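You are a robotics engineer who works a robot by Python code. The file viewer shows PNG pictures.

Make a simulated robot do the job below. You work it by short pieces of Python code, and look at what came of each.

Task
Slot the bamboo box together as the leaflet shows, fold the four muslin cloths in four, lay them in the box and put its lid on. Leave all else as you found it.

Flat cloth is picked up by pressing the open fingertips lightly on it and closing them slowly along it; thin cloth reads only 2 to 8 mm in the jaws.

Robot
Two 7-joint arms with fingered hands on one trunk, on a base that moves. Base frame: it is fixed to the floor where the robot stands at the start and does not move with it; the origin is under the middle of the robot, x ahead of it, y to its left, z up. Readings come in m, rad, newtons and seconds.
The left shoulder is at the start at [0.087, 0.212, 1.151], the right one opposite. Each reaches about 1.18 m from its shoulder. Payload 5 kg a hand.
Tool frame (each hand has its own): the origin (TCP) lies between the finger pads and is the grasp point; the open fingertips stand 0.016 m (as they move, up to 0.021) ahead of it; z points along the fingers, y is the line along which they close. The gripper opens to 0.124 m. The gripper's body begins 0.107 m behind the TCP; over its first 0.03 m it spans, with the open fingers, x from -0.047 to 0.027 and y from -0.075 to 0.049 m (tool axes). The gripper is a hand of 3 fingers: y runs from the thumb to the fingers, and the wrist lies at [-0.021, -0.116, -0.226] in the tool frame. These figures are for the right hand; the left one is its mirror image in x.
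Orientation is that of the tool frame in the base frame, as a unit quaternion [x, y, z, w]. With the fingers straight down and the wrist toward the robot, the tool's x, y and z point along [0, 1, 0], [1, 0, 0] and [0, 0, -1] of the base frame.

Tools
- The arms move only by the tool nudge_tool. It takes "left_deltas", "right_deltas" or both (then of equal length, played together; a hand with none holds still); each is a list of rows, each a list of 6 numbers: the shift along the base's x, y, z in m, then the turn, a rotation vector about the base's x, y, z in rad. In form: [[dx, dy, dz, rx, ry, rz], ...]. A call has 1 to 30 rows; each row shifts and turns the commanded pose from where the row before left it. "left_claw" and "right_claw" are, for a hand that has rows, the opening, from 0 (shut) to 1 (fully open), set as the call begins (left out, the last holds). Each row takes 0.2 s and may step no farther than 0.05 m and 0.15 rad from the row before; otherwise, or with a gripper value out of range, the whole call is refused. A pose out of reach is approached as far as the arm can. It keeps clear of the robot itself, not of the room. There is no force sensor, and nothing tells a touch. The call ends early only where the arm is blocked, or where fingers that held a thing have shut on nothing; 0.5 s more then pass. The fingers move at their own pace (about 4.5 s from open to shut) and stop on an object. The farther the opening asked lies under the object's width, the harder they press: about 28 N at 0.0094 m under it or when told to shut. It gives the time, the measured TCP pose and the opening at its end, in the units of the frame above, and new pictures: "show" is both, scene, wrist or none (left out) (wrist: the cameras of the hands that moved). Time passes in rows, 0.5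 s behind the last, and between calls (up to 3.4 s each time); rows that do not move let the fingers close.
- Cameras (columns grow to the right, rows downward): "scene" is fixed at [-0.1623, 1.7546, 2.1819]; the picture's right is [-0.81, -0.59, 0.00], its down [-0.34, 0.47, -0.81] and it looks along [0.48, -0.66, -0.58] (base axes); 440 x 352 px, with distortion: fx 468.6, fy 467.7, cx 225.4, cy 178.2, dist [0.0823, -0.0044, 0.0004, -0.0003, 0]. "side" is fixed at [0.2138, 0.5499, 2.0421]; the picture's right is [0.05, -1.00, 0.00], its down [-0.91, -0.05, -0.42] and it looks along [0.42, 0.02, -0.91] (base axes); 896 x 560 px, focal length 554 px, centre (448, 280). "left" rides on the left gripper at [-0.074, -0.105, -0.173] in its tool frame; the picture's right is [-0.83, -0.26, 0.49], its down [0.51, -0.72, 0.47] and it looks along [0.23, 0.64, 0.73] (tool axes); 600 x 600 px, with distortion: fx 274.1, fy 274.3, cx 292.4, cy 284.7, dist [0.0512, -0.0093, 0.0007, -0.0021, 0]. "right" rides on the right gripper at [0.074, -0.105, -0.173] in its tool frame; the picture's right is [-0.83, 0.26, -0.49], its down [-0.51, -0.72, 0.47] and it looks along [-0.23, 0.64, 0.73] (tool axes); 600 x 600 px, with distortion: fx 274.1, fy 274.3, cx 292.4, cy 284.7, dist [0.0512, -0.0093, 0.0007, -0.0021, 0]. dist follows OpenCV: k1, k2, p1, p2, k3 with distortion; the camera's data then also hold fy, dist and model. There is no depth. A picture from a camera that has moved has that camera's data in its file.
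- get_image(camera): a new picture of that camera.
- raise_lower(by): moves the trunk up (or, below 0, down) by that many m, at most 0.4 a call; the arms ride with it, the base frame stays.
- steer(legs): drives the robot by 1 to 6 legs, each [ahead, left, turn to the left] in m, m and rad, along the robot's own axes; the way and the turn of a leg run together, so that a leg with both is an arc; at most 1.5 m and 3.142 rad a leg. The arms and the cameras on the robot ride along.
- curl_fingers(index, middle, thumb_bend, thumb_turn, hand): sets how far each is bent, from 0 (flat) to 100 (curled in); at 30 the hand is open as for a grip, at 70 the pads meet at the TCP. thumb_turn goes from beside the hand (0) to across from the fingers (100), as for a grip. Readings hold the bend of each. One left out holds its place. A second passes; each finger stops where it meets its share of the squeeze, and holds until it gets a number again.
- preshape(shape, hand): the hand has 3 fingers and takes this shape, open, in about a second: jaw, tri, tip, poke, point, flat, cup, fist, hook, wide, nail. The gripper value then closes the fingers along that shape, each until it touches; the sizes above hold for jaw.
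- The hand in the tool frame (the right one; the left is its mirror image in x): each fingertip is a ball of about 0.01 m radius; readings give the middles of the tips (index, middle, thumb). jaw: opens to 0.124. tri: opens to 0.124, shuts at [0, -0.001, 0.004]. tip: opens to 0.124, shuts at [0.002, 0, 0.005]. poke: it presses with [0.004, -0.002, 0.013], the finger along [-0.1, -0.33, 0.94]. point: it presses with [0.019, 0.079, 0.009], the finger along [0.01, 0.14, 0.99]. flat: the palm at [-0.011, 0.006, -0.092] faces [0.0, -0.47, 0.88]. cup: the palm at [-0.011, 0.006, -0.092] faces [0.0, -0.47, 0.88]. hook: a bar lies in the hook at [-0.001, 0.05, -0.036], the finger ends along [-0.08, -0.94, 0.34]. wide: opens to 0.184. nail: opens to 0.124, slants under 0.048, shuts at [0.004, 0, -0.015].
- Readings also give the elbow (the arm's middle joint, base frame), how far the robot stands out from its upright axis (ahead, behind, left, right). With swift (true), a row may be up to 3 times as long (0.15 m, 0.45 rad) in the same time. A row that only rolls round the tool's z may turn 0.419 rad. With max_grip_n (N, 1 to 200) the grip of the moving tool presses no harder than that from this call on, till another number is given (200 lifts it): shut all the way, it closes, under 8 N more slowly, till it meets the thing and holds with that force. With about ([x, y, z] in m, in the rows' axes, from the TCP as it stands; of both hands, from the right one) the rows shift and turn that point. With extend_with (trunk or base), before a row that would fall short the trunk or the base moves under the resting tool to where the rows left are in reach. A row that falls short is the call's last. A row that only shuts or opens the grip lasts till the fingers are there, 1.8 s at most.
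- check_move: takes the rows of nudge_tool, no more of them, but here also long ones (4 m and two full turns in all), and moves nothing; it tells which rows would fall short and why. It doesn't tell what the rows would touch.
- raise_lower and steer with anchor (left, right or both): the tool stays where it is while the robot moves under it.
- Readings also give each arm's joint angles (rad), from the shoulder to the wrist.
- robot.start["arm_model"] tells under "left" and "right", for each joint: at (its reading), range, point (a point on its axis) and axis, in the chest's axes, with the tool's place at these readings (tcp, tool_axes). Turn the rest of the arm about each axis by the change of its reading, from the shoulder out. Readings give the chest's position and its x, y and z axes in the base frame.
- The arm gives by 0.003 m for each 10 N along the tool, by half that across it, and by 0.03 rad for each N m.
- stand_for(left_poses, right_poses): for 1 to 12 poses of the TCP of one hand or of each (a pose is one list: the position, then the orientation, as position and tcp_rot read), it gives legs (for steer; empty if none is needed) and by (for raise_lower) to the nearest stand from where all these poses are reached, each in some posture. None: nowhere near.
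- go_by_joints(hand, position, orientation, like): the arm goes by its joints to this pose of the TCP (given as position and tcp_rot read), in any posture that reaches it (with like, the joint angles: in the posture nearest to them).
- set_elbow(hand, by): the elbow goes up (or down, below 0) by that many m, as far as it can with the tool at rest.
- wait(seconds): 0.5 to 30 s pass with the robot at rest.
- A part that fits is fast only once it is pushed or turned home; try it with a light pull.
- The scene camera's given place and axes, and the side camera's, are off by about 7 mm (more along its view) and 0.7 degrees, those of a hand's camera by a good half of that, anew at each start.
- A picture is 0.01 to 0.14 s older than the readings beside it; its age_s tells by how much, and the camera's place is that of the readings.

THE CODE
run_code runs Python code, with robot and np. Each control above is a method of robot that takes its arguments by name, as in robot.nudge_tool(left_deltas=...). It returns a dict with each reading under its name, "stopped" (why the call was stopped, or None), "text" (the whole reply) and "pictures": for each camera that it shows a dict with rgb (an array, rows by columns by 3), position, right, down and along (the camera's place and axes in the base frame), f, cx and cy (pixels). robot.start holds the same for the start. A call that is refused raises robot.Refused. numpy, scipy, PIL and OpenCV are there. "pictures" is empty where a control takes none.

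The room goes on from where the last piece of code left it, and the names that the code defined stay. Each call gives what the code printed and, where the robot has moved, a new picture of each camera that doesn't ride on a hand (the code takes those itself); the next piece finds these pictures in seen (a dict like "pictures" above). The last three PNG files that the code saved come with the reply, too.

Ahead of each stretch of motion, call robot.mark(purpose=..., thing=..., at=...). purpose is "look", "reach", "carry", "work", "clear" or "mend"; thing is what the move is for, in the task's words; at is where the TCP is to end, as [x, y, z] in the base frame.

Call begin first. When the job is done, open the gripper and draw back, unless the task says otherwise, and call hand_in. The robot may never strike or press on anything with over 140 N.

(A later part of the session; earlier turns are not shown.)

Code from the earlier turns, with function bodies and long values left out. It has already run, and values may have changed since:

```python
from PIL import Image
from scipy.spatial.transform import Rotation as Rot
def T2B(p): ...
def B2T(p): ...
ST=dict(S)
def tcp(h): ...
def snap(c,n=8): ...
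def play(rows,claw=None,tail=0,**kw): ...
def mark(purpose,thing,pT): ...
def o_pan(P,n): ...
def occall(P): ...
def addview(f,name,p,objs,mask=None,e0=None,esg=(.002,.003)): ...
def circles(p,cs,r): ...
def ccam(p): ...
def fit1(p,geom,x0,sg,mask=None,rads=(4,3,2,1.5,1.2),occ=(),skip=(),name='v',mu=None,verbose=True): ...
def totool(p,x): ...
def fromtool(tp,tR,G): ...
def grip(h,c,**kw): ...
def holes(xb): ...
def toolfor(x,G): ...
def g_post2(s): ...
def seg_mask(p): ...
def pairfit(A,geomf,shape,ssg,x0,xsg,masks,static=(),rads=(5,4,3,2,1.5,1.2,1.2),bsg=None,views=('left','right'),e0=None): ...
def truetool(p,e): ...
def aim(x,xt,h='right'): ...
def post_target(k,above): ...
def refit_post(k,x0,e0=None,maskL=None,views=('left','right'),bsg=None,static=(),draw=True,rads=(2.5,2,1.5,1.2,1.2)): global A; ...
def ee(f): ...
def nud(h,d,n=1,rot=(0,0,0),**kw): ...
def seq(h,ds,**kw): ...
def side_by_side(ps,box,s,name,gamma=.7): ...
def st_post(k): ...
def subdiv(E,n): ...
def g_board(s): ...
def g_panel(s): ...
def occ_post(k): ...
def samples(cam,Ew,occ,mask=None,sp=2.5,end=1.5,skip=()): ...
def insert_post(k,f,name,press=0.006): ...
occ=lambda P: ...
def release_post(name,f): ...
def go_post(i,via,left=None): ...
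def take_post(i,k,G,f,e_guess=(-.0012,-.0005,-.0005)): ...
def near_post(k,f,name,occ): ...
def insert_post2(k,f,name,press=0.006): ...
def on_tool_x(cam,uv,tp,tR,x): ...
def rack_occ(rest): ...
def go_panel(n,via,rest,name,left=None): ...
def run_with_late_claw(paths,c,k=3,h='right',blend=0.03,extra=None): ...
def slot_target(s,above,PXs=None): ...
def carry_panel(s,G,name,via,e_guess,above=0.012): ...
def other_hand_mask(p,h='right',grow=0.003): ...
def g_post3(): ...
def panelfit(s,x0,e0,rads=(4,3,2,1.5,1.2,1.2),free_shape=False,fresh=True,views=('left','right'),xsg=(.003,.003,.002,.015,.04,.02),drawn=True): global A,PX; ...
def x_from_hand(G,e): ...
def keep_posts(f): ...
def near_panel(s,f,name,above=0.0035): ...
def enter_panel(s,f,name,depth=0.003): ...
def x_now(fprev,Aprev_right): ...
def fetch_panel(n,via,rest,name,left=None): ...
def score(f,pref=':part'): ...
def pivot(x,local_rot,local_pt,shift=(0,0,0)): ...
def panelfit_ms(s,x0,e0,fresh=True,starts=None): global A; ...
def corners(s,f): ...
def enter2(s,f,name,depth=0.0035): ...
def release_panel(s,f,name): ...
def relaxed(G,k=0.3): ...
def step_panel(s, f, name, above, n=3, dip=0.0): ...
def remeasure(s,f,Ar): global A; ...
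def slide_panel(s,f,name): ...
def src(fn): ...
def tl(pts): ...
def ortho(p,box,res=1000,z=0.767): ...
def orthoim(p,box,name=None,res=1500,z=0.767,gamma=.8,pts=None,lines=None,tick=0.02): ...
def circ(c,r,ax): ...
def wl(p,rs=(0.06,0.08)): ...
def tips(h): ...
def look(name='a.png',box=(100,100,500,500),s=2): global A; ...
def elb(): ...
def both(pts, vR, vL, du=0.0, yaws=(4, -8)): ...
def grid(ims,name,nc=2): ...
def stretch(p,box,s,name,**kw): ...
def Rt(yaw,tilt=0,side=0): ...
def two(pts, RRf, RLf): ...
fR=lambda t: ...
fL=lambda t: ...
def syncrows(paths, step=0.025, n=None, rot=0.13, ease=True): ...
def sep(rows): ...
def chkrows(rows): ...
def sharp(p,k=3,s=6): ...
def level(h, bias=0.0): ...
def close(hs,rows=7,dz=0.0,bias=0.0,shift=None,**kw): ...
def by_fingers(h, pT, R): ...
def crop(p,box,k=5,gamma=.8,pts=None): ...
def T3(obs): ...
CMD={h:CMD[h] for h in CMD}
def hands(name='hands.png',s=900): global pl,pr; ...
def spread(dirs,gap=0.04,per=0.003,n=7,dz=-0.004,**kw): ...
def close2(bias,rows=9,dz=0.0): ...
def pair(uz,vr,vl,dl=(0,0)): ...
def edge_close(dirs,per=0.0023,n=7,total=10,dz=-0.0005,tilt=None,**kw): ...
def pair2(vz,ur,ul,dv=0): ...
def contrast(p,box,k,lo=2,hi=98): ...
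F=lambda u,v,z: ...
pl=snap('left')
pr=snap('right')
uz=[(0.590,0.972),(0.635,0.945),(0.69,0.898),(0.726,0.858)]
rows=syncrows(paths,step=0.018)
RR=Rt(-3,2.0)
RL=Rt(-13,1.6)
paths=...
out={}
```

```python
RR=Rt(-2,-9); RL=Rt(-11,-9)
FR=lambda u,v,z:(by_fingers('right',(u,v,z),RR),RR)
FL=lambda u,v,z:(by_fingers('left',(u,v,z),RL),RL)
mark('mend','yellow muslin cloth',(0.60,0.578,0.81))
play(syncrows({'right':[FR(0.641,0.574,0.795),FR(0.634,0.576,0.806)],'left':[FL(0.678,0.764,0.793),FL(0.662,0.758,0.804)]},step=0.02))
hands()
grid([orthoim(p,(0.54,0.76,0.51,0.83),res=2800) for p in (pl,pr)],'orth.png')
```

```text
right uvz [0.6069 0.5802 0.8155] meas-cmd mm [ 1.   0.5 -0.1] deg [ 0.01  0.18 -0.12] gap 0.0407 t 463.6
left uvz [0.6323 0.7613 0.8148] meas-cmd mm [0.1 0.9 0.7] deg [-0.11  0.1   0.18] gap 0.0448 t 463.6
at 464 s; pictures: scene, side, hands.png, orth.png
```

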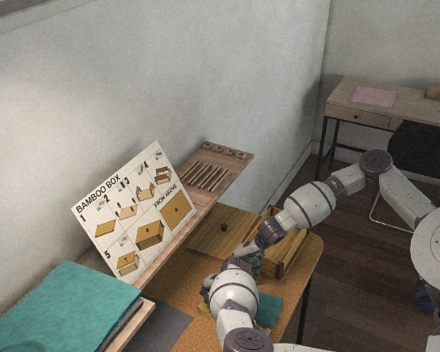

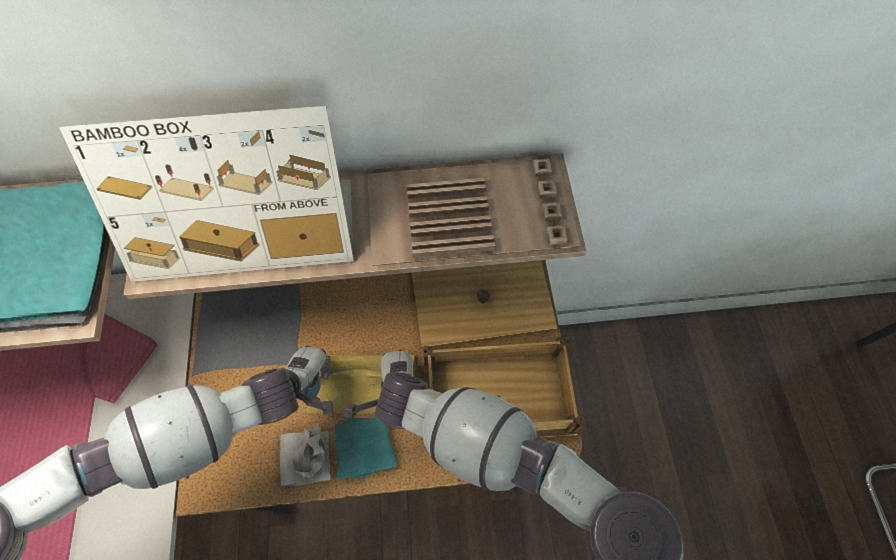

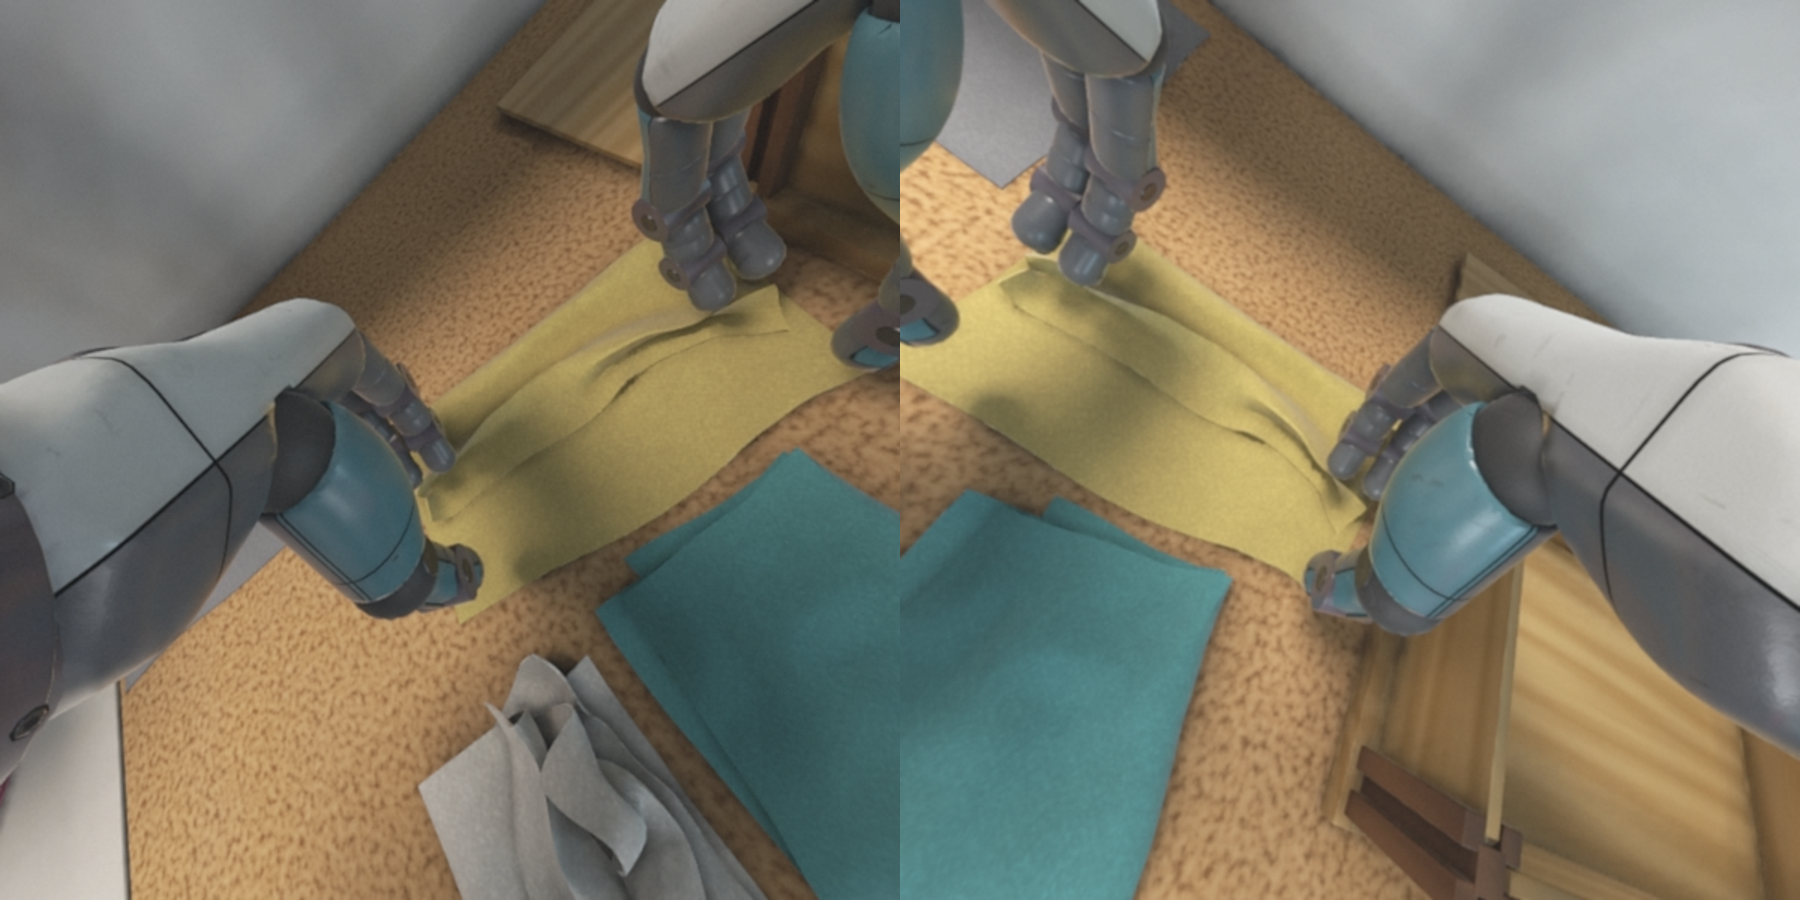

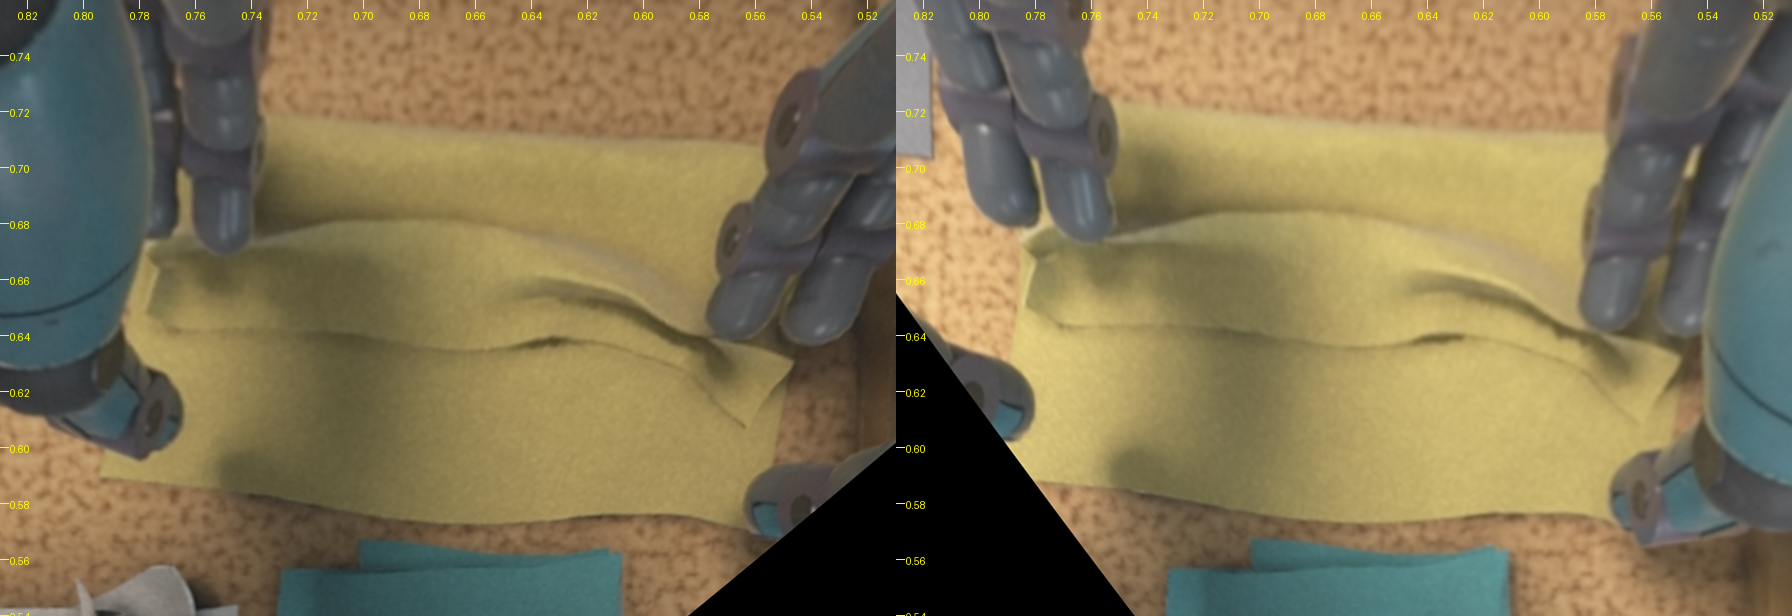

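```python
def by_tip(h,k,pT,R):
    t=np.array(ST[h+'_fingertips'])[k]; return np.array(pT)-B2T(R@t)
RR=Rt(2,-9,7); RL=Rt(-9,-9,1)
MR=lambda u,v,z:(by_tip('right',1,(u,v,z),RR),RR)
ML=lambda u,v,z:(by_tip('left',1,(u,v,z),RL),RL)
rows=syncrows({'right':[MR(0.617,0.564,0.795),MR(0.618,0.564,0.776)],'left':[ML(0.653,0.765,0.795),ML(0.654,0.765,0.7738)]},step=0.016)
print(sep(rows).round(3)); play(rows)
print(tips('right').round(4).tolist(),tips('left').round(4).tolist())
play(syncrows({'right':[MR(0.583,0.559,0.776)],'left':[ML(0.601,0.779,0.7738)]},n=7,ease=False))
print(tips('right').round(4).tolist(),tips('left').round(4).tolist())
hands()
grid([orthoim(p,(0.54,0.76,0.51,0.83),res=2800) for p in (pl,pr)],'orth.png')
```

```text
[0.181 0.18  0.18 ]
right uvz [0.5896 0.5784 0.7876] meas-cmd mm [0.9 0.1 0. ] deg [ 0.09 -0.06  0.02] gap 0.0407 t 465.4
left uvz [0.6224 0.7563 0.7851] meas-cmd mm [0.8 0.8 1.8] deg [-0.23 -0.37  0.05] gap 0.0446 t 465.4
[[0.6188, 0.5893, 0.7796], [0.6189, 0.5642, 0.776], [0.559, 0.5782, 0.7893]] [[0.6501, 0.7443, 0.7748], [0.6549, 0.7675, 0.7761], [0.5899, 0.7611, 0.7871]]
right uvz [0.5549 0.574  0.7873] meas-cmd mm [ 1.3  0.7 -0.3] deg [-0.08 -0.22  0.1 ] gap 0.0403 t 467.3
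left uvz [0.5697 0.7682 0.7842] meas-cmd mm [1.1 0.3 1.2] deg [-0.32 -0.44  0.06] gap 0.0446 t 467.3
[[0.5842, 0.5849, 0.7793], [0.5827, 0.5597, 0.7756], [0.5244, 0.5737, 0.789]] [[0.5974, 0.7562, 0.774], [0.6029, 0.7792, 0.7757], [0.5372, 0.773, 0.7862]]
at 467 s; pictures: scene, side, hands.png, orth.png
```

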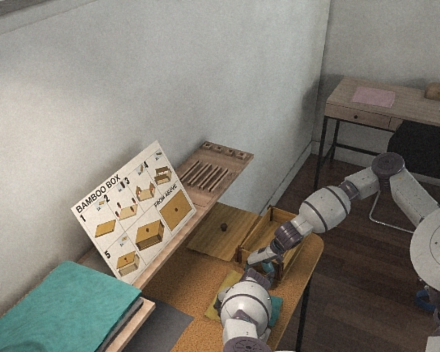

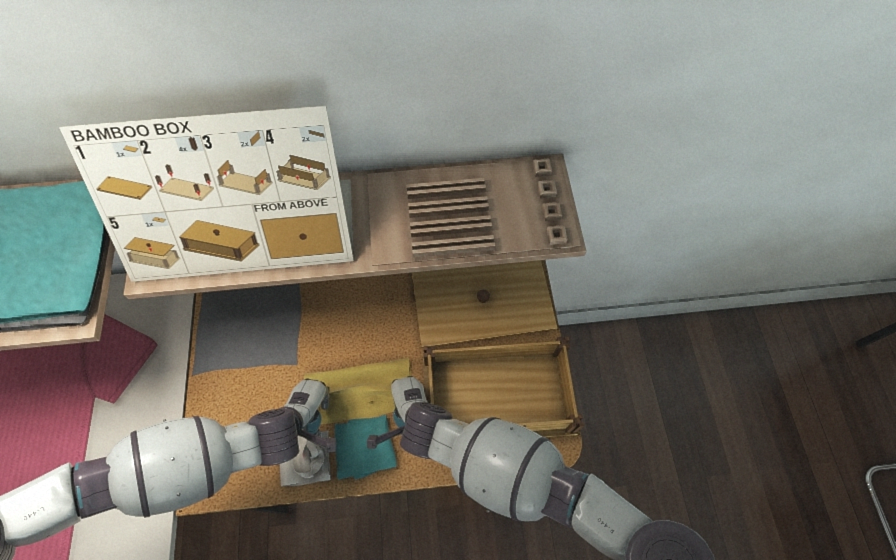

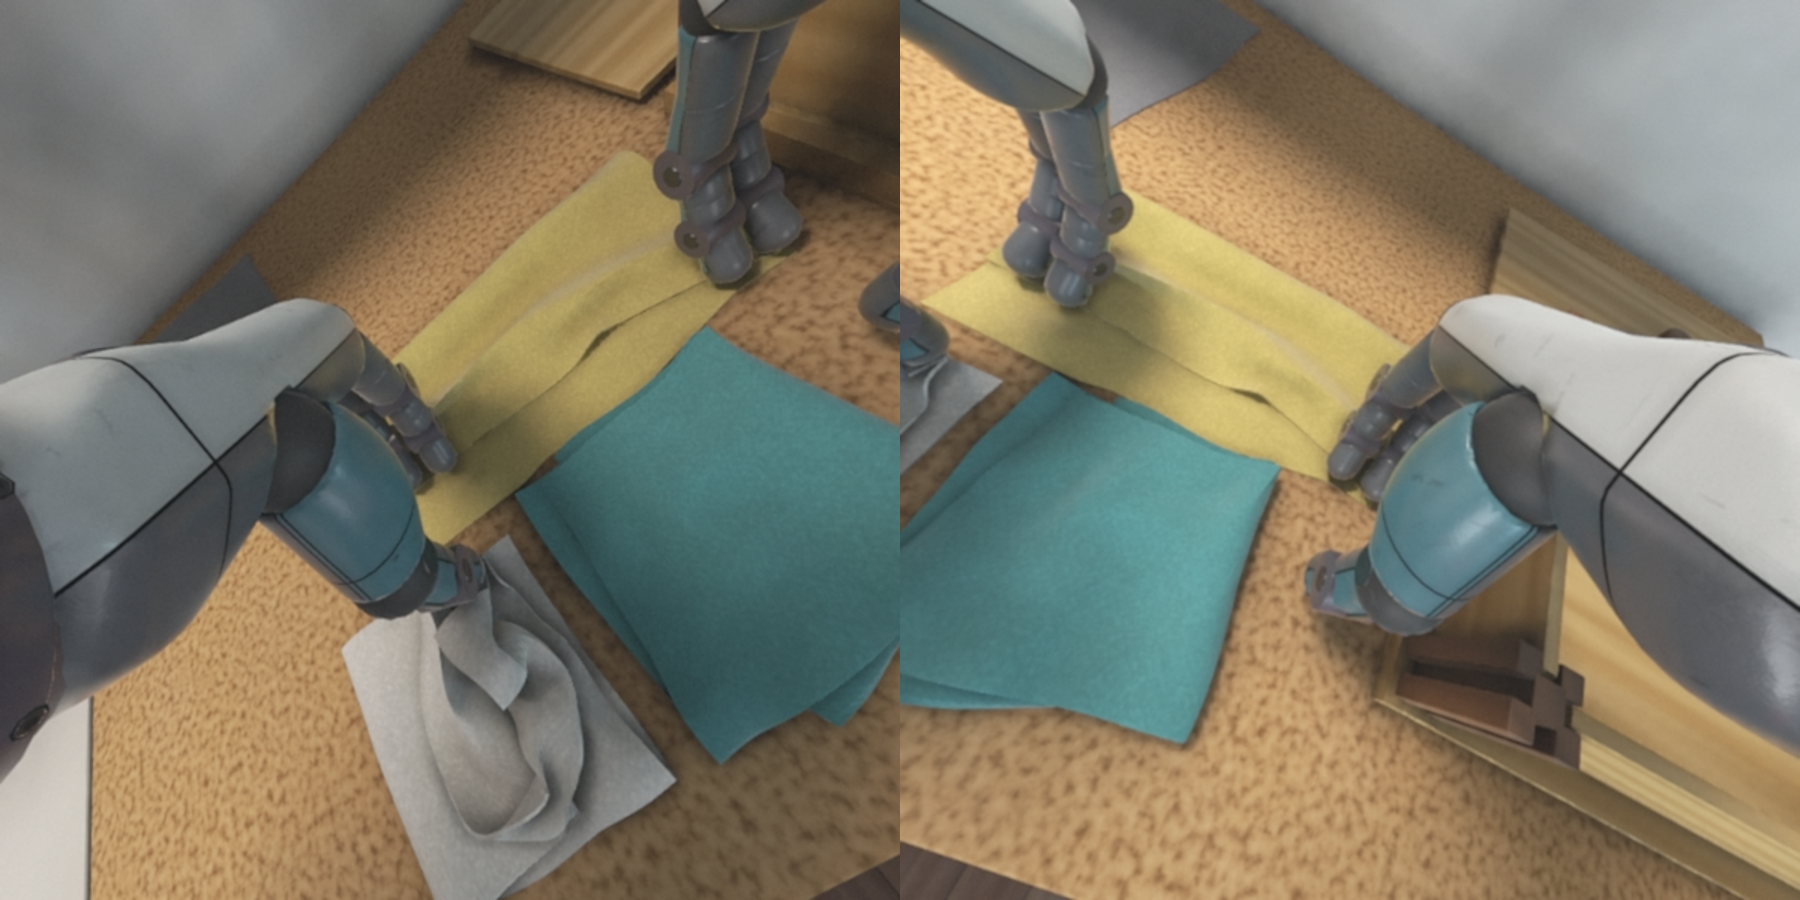

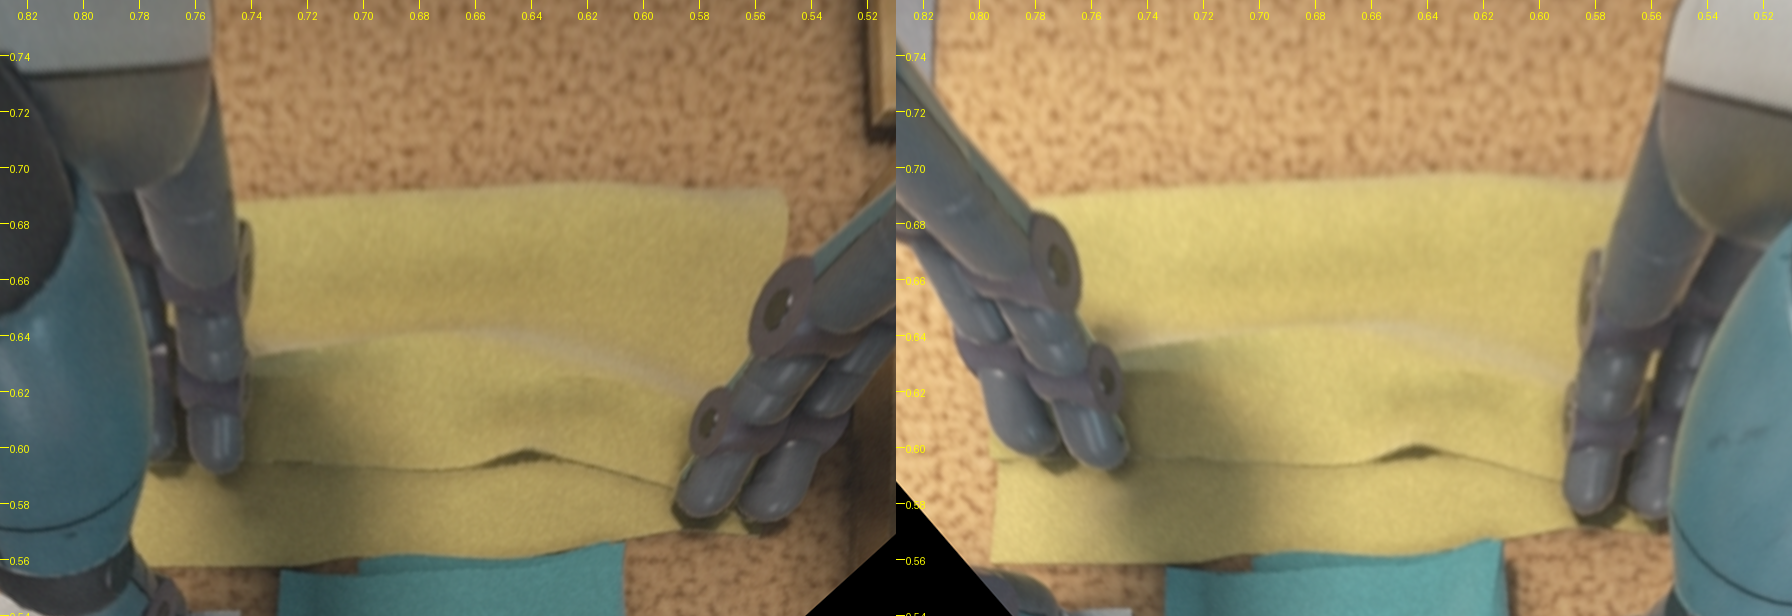

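```python
import inspect
ps=snap('side'); hands()
Image.fromarray(ps['rgb']).resize((1792,1120),Image.BICUBIC).save('side.png')
orthoim(ps,(0.38,1.0,0.15,1.10),'ortho.png',res=1500)
print({h:B2T(tcp(h)[0]) for h in ['left','right']}, elb())
```

```text
elbows [0.3493 1.1813 1.1959] [0.2182 0.2018 1.1869]
{'left': array([0.5697, 0.7682, 0.7842]), 'right': array([0.5549, 0.574 , 0.7873])} None
at 467 s; pictures: hands.png, side.png, ortho.png
```

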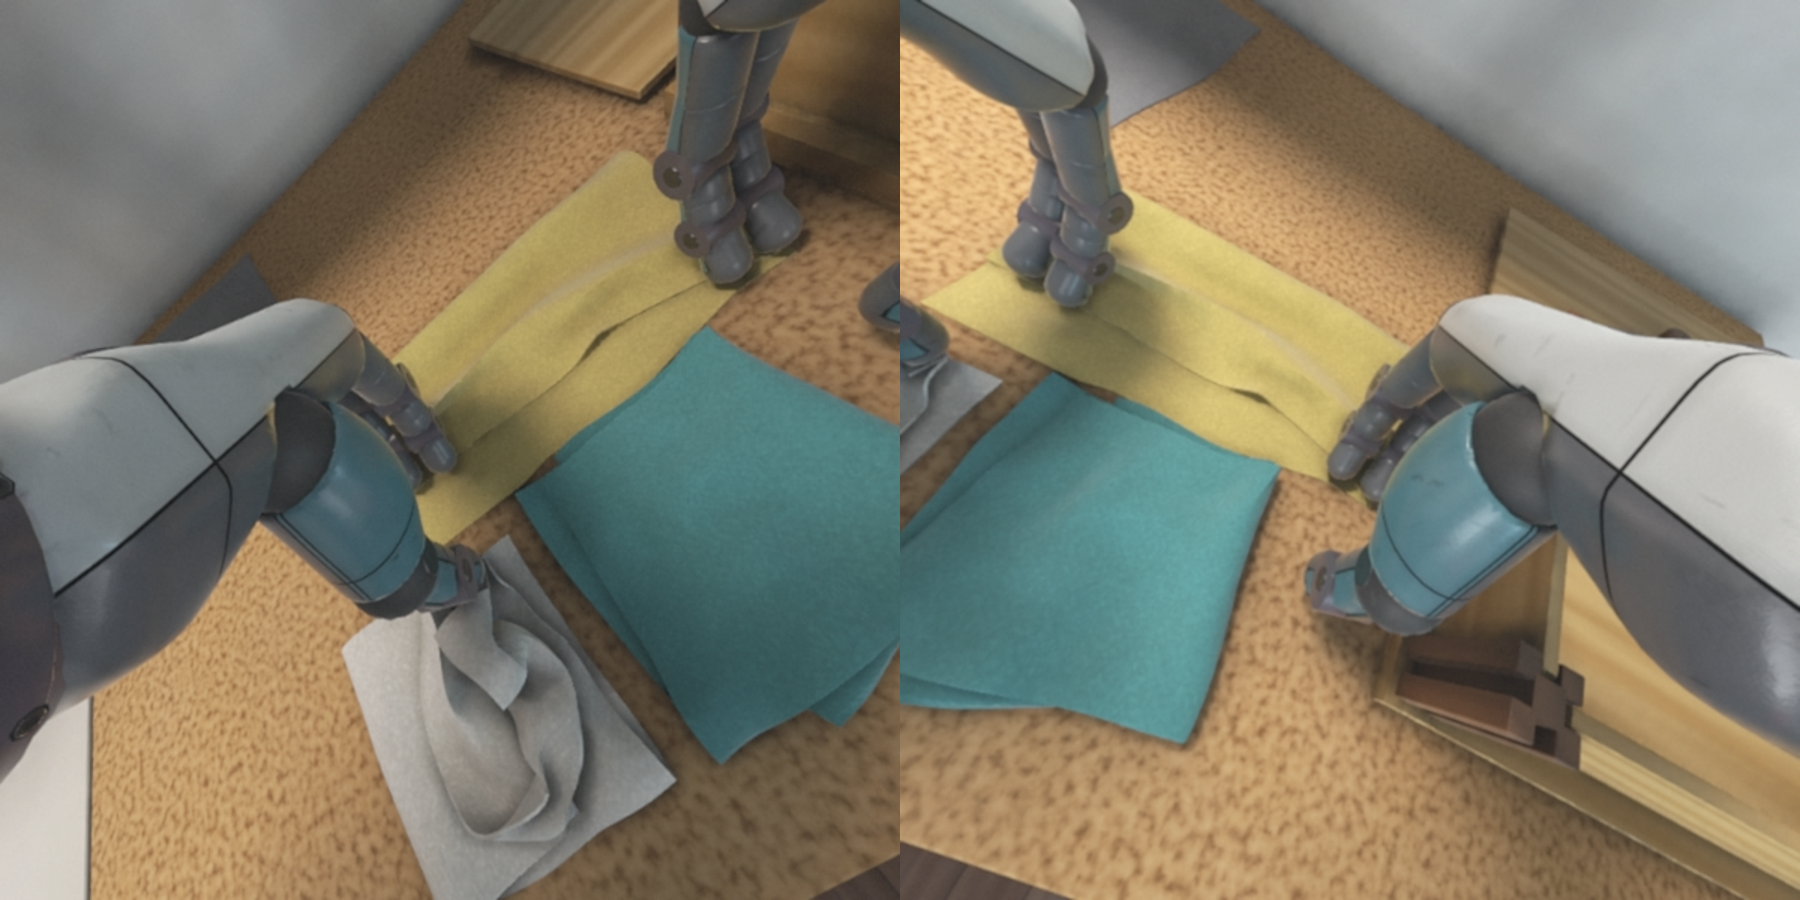

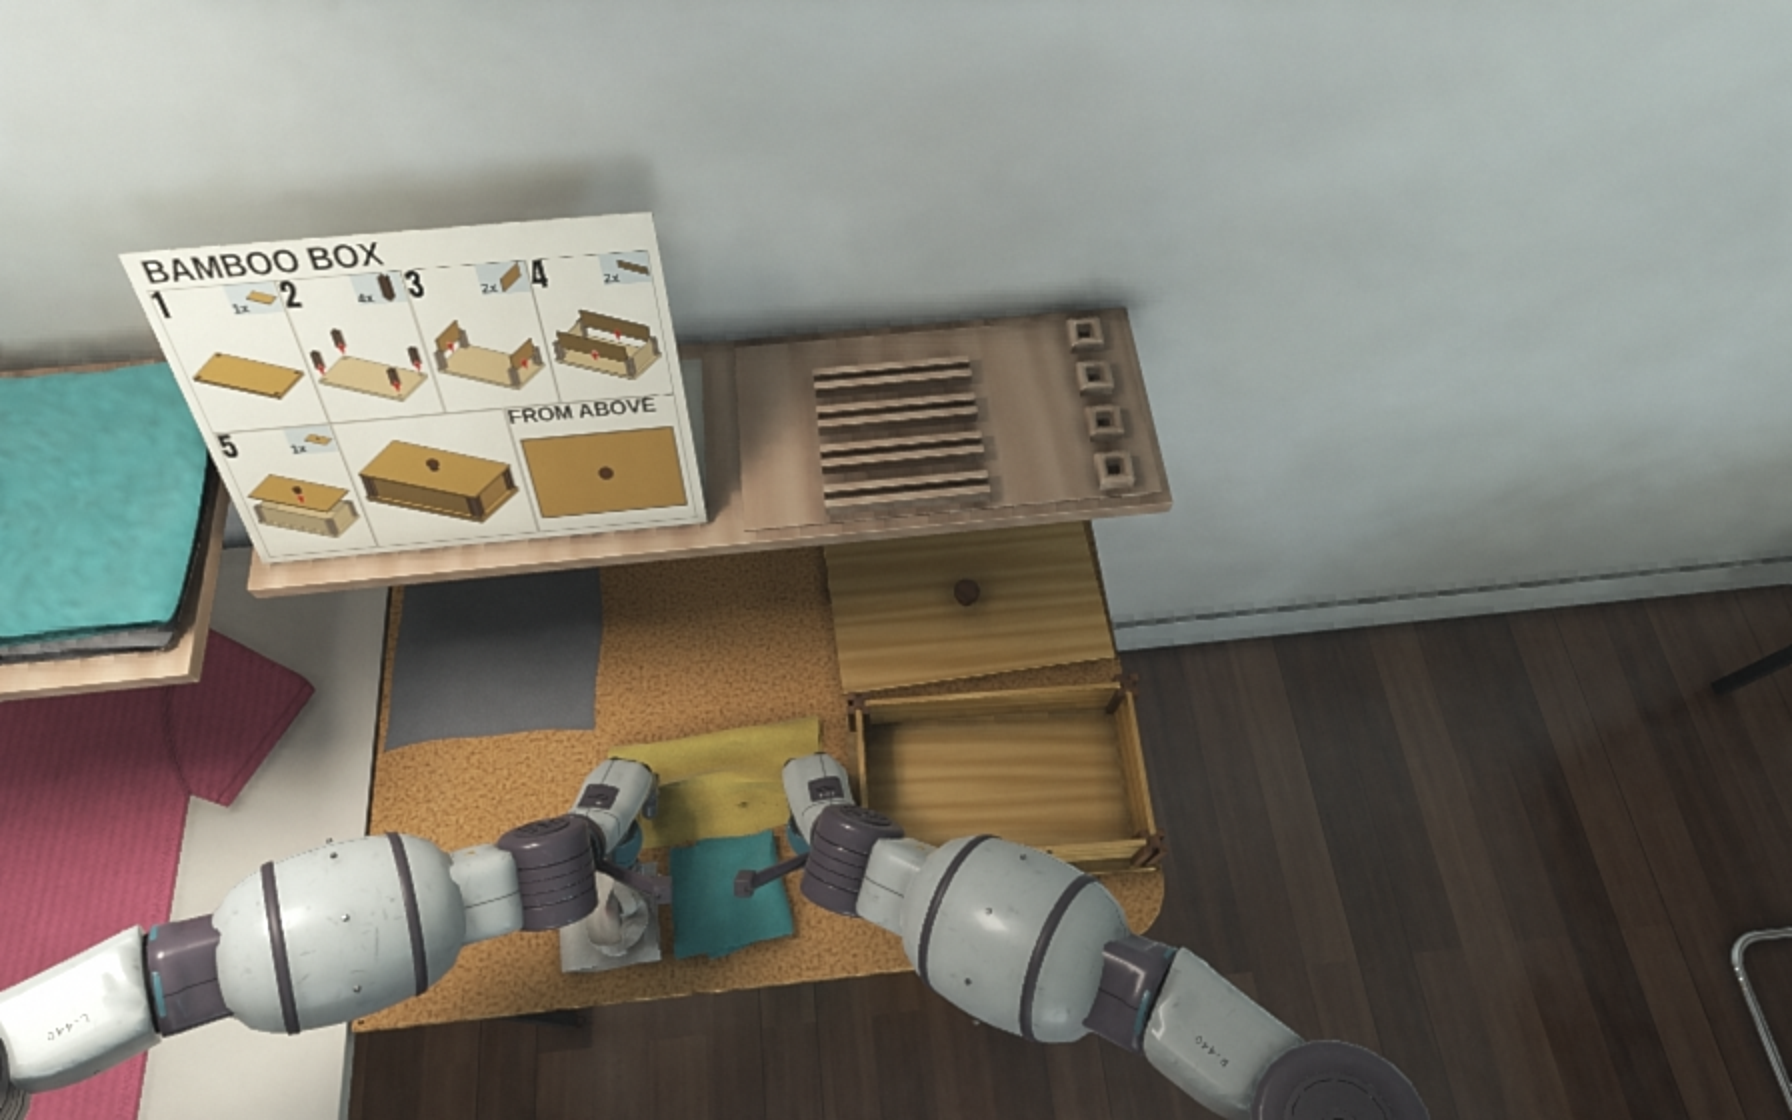

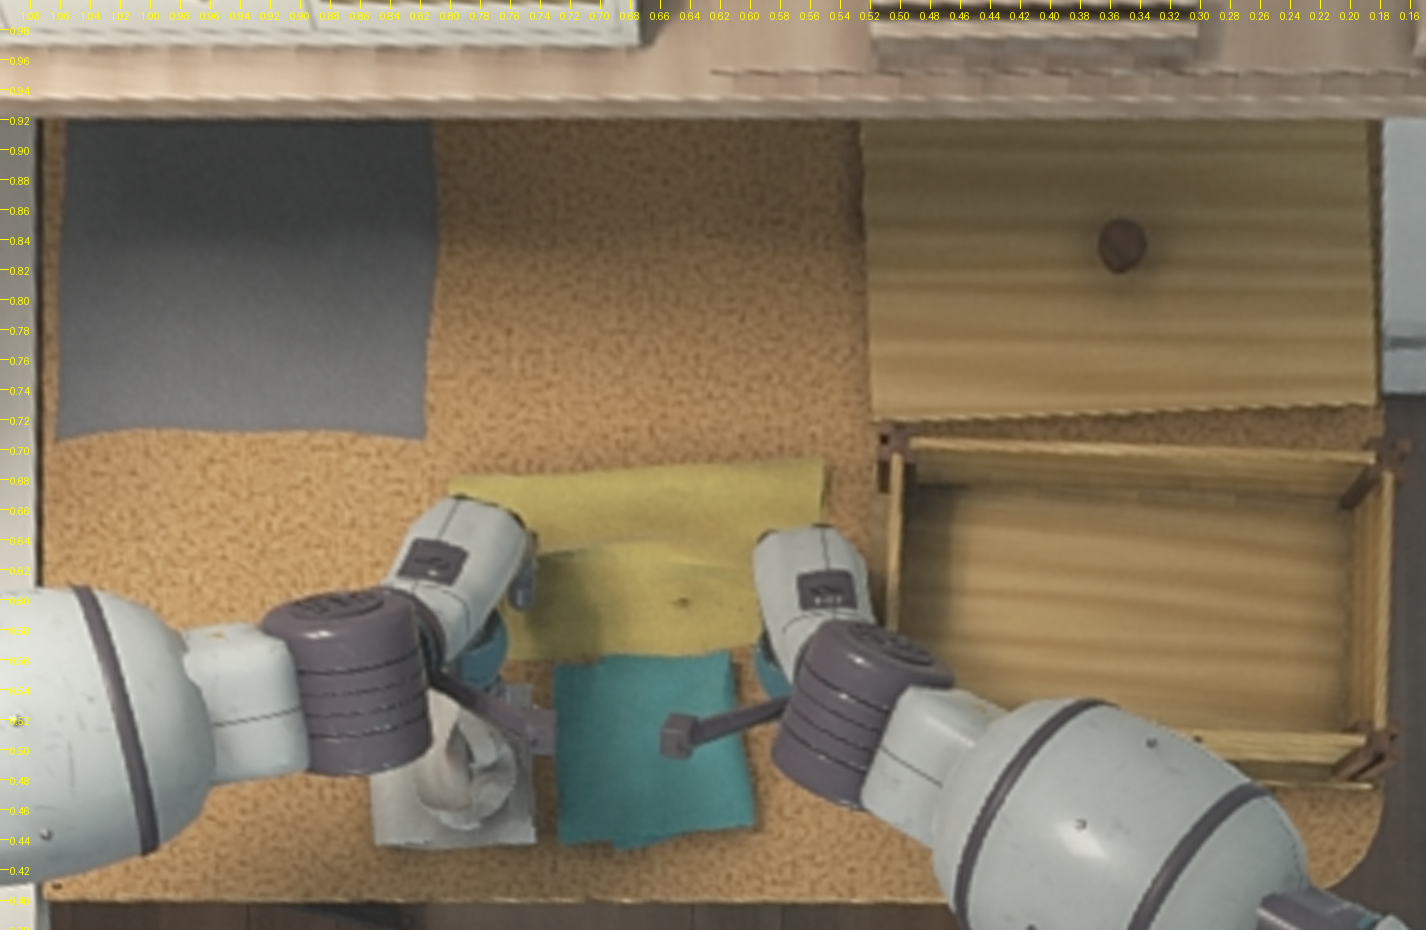

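```python
RR=Rt(90,2,-2); RL=Rt(-90,-1.5,-2)
pr0=B2T(CMD['right'][0]); pl0=B2T(CMD['left'][0])
paths={'right':[(pr0+[0,0.002,0.035],CMD['right'][1]),((0.565,0.63,0.86),Rt(45,-3,2)),((0.575,0.70,0.86),Rt(85,1,-2)),((0.585,0.775,0.835),RR)],
       'left':[(pl0+[0,0,0.035],CMD['left'][1]),((0.62,0.80,0.86),Rt(-50,-5,0)),((0.668,0.80,0.855),Rt(-88,-2,-2)),((0.672,0.785,0.835),RL)]}
rows=syncrows(paths,step=0.03)
print(sep(rows).round(3)); chkrows(rows)
```

```text
[0.195 0.193 0.191 0.19  0.189 0.187 0.182 0.175 0.168 0.162 0.154 0.145 0.13  0.108 0.092 0.088]
16 rows ok
at 467 s; pictures: scene, side
```

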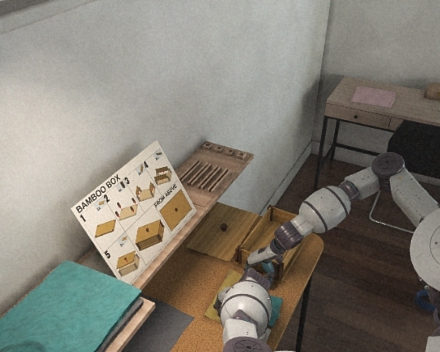

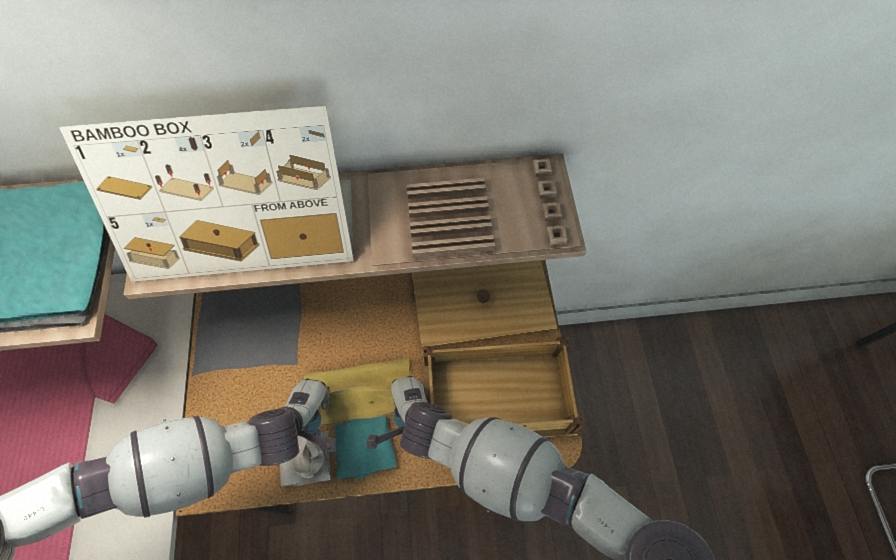

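```python
def hand_spheres(h,p,R):
    m=1 if h=='right' else -1
    S=[((0.074,-0.105,-0.173),0.022),((0.04,-0.10,-0.18),0.012),((-0.021,-0.116,-0.226),0.056),((-0.012,-0.07,-0.175),0.04),((-0.01,-0.02,-0.13),0.035),((-0.005,0.02,-0.10),0.03),((-0.005,0.04,-0.05),0.027),((-0.005,0.025,-0.005),0.024),((0,-0.05,-0.08),0.025),((0,-0.035,-0.02),0.018)]
    return np.array([p+R@np.array([m*c[0],c[1],c[2]]) for c,r in S]),np.array([r for c,r in S])
def poses(rows,h):
    p,R=CMD[h]; out=[]
    for row in rows.get(h,np.zeros((len(list(rows.values())[0]),6))):
        p=p+row[:3]; R=Rot.from_rotvec(row[3:]).as_matrix()@R; out.append((p,R))
    return out
def hh(rows):
    o=[]
    for (a,A),(b,B) in zip(poses(rows,'left'),poses(rows,'right')):
        P,r=hand_spheres('left',a,A); Q,s=hand_spheres('right',b,B)
        D=np.linalg.norm(P[:,None]-Q[None],axis=2)-r[:,None]-s[None]; o.append(D.min())
    return np.round(o,3)
print(hh(rows))
```

```text
[0.038 0.036 0.057 0.082 0.105 0.092 0.079 0.066 0.056 0.05  0.046 0.044 0.042 0.04  0.036 0.031]
at 467 s; pictures: none, as the robot has not moved
```

```python
mark('reach','yellow muslin cloth',(0.585,0.775,0.835))
play(rows,claw={'left':0.044/0.124,'right':0.044/0.124}); elb()
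ps=snap('side'); hands()
box=(0.40,0.76,0.52,0.90)
grid([orthoim(p,box,res=2400) for p in (pl,pr)],'o2.png')
```

```text
right uvz [0.5866 0.775  0.8352] meas-cmd mm [ 1.6 -0.   0.2] deg [-0.22 -0.21 -0.23] gap 0.0439 t 471.7
left uvz [0.6733 0.786  0.8361] meas-cmd mm [1.3 1.  1.1] deg [0.05 0.06 0.19] gap 0.0446 t 471.7
elbows [0.356  1.1662 1.1219] [0.32   0.319  1.1449]
at 472 s; pictures: scene, side, hands.png, o2.png
```

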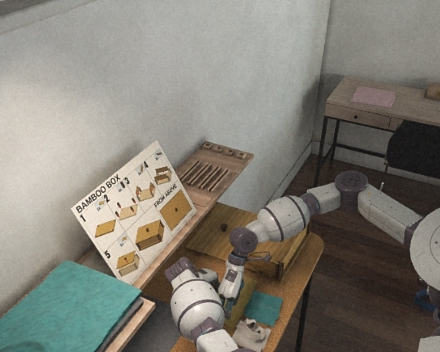

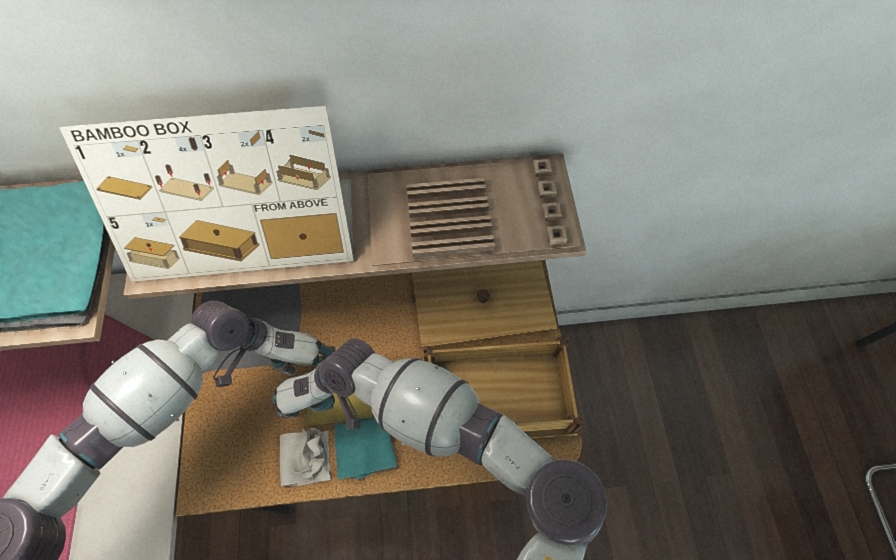

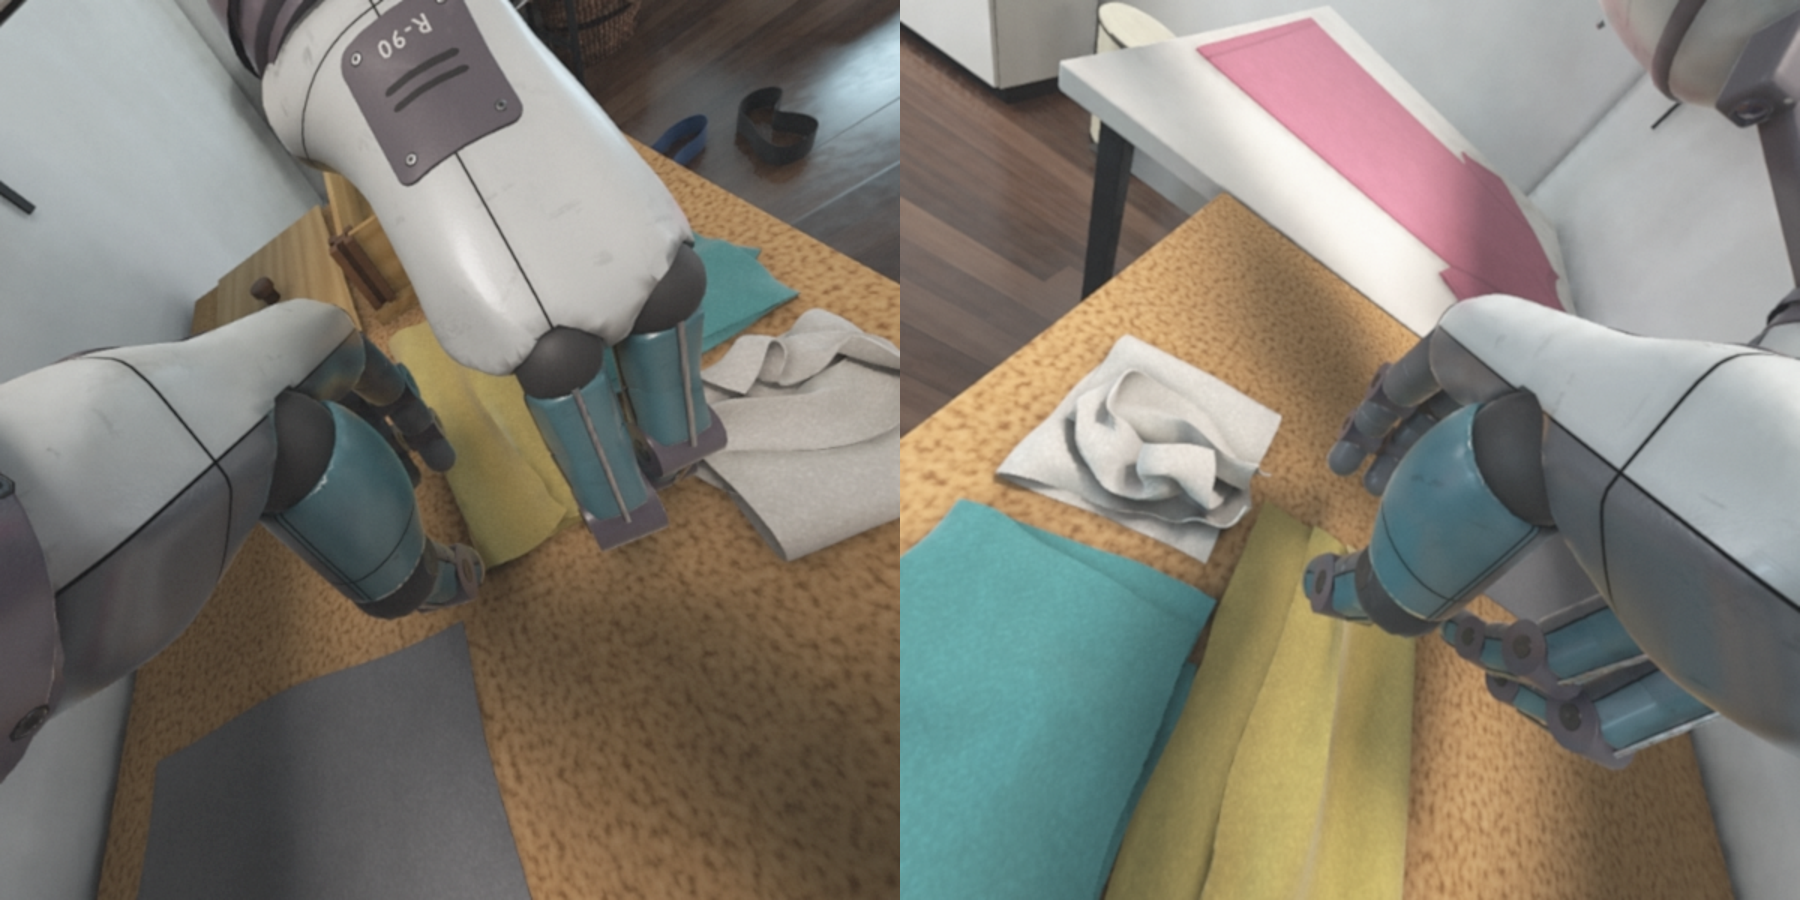

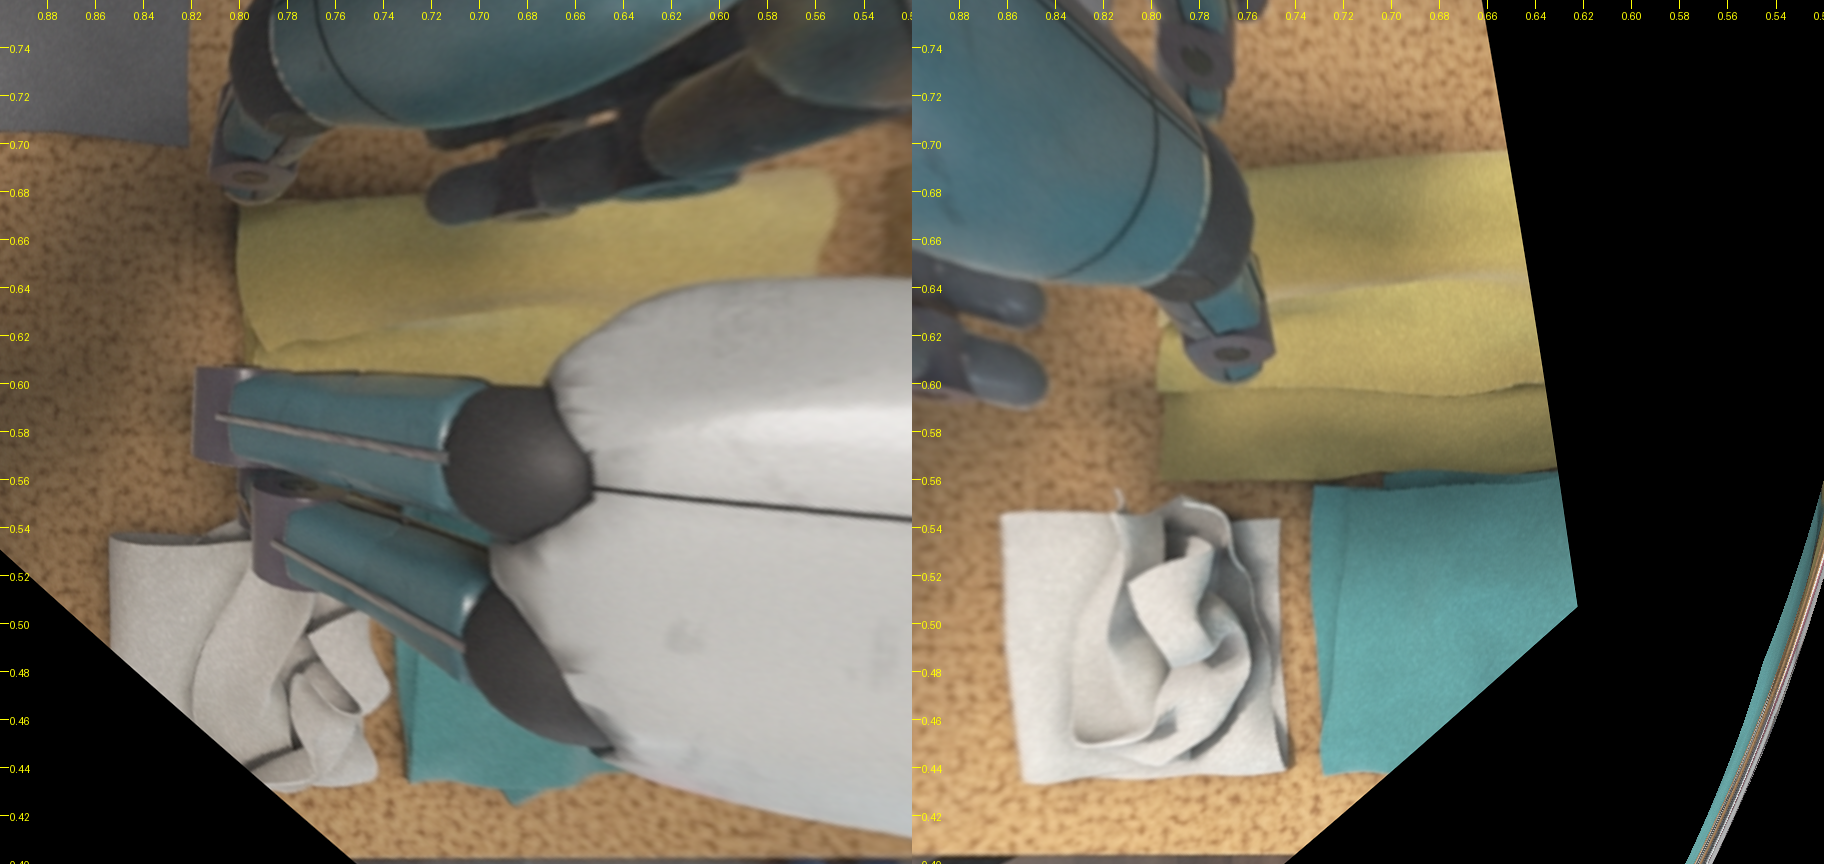

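```python
print(ST['right_fingertips'],ST['left_fingertips']); print(tips('right'),tips('left'))
a=crop(pl,(270,200,420,400),k=6); b=crop(pr,(170,300,380,520),k=5)
o=Image.new('RGB',(a.size[0]+b.size[0],max(a.size[1],b.size[1]))); o.paste(a,(0,0)); o.paste(b,(a.size[0],0)); o.save('c.png')
```

```text
[[0.0093, 0.032, 0.0043], [-0.0155, 0.0319, 0.0051], [-0.0006, -0.0331, 0.0035]] [[-0.0076, 0.0304, 0.0057], [0.016, 0.0319, 0.004], [-0.0004, -0.0328, 0.0029]]
[[0.5775 0.8072 0.8315]
 [0.6024 0.807  0.8317]
 [0.5872 0.742  0.8307]] [[0.6656 0.7557 0.8299]
 [0.6893 0.7542 0.8307]
 [0.6727 0.8188 0.8341]]
at 472 s; pictures: c.png
```

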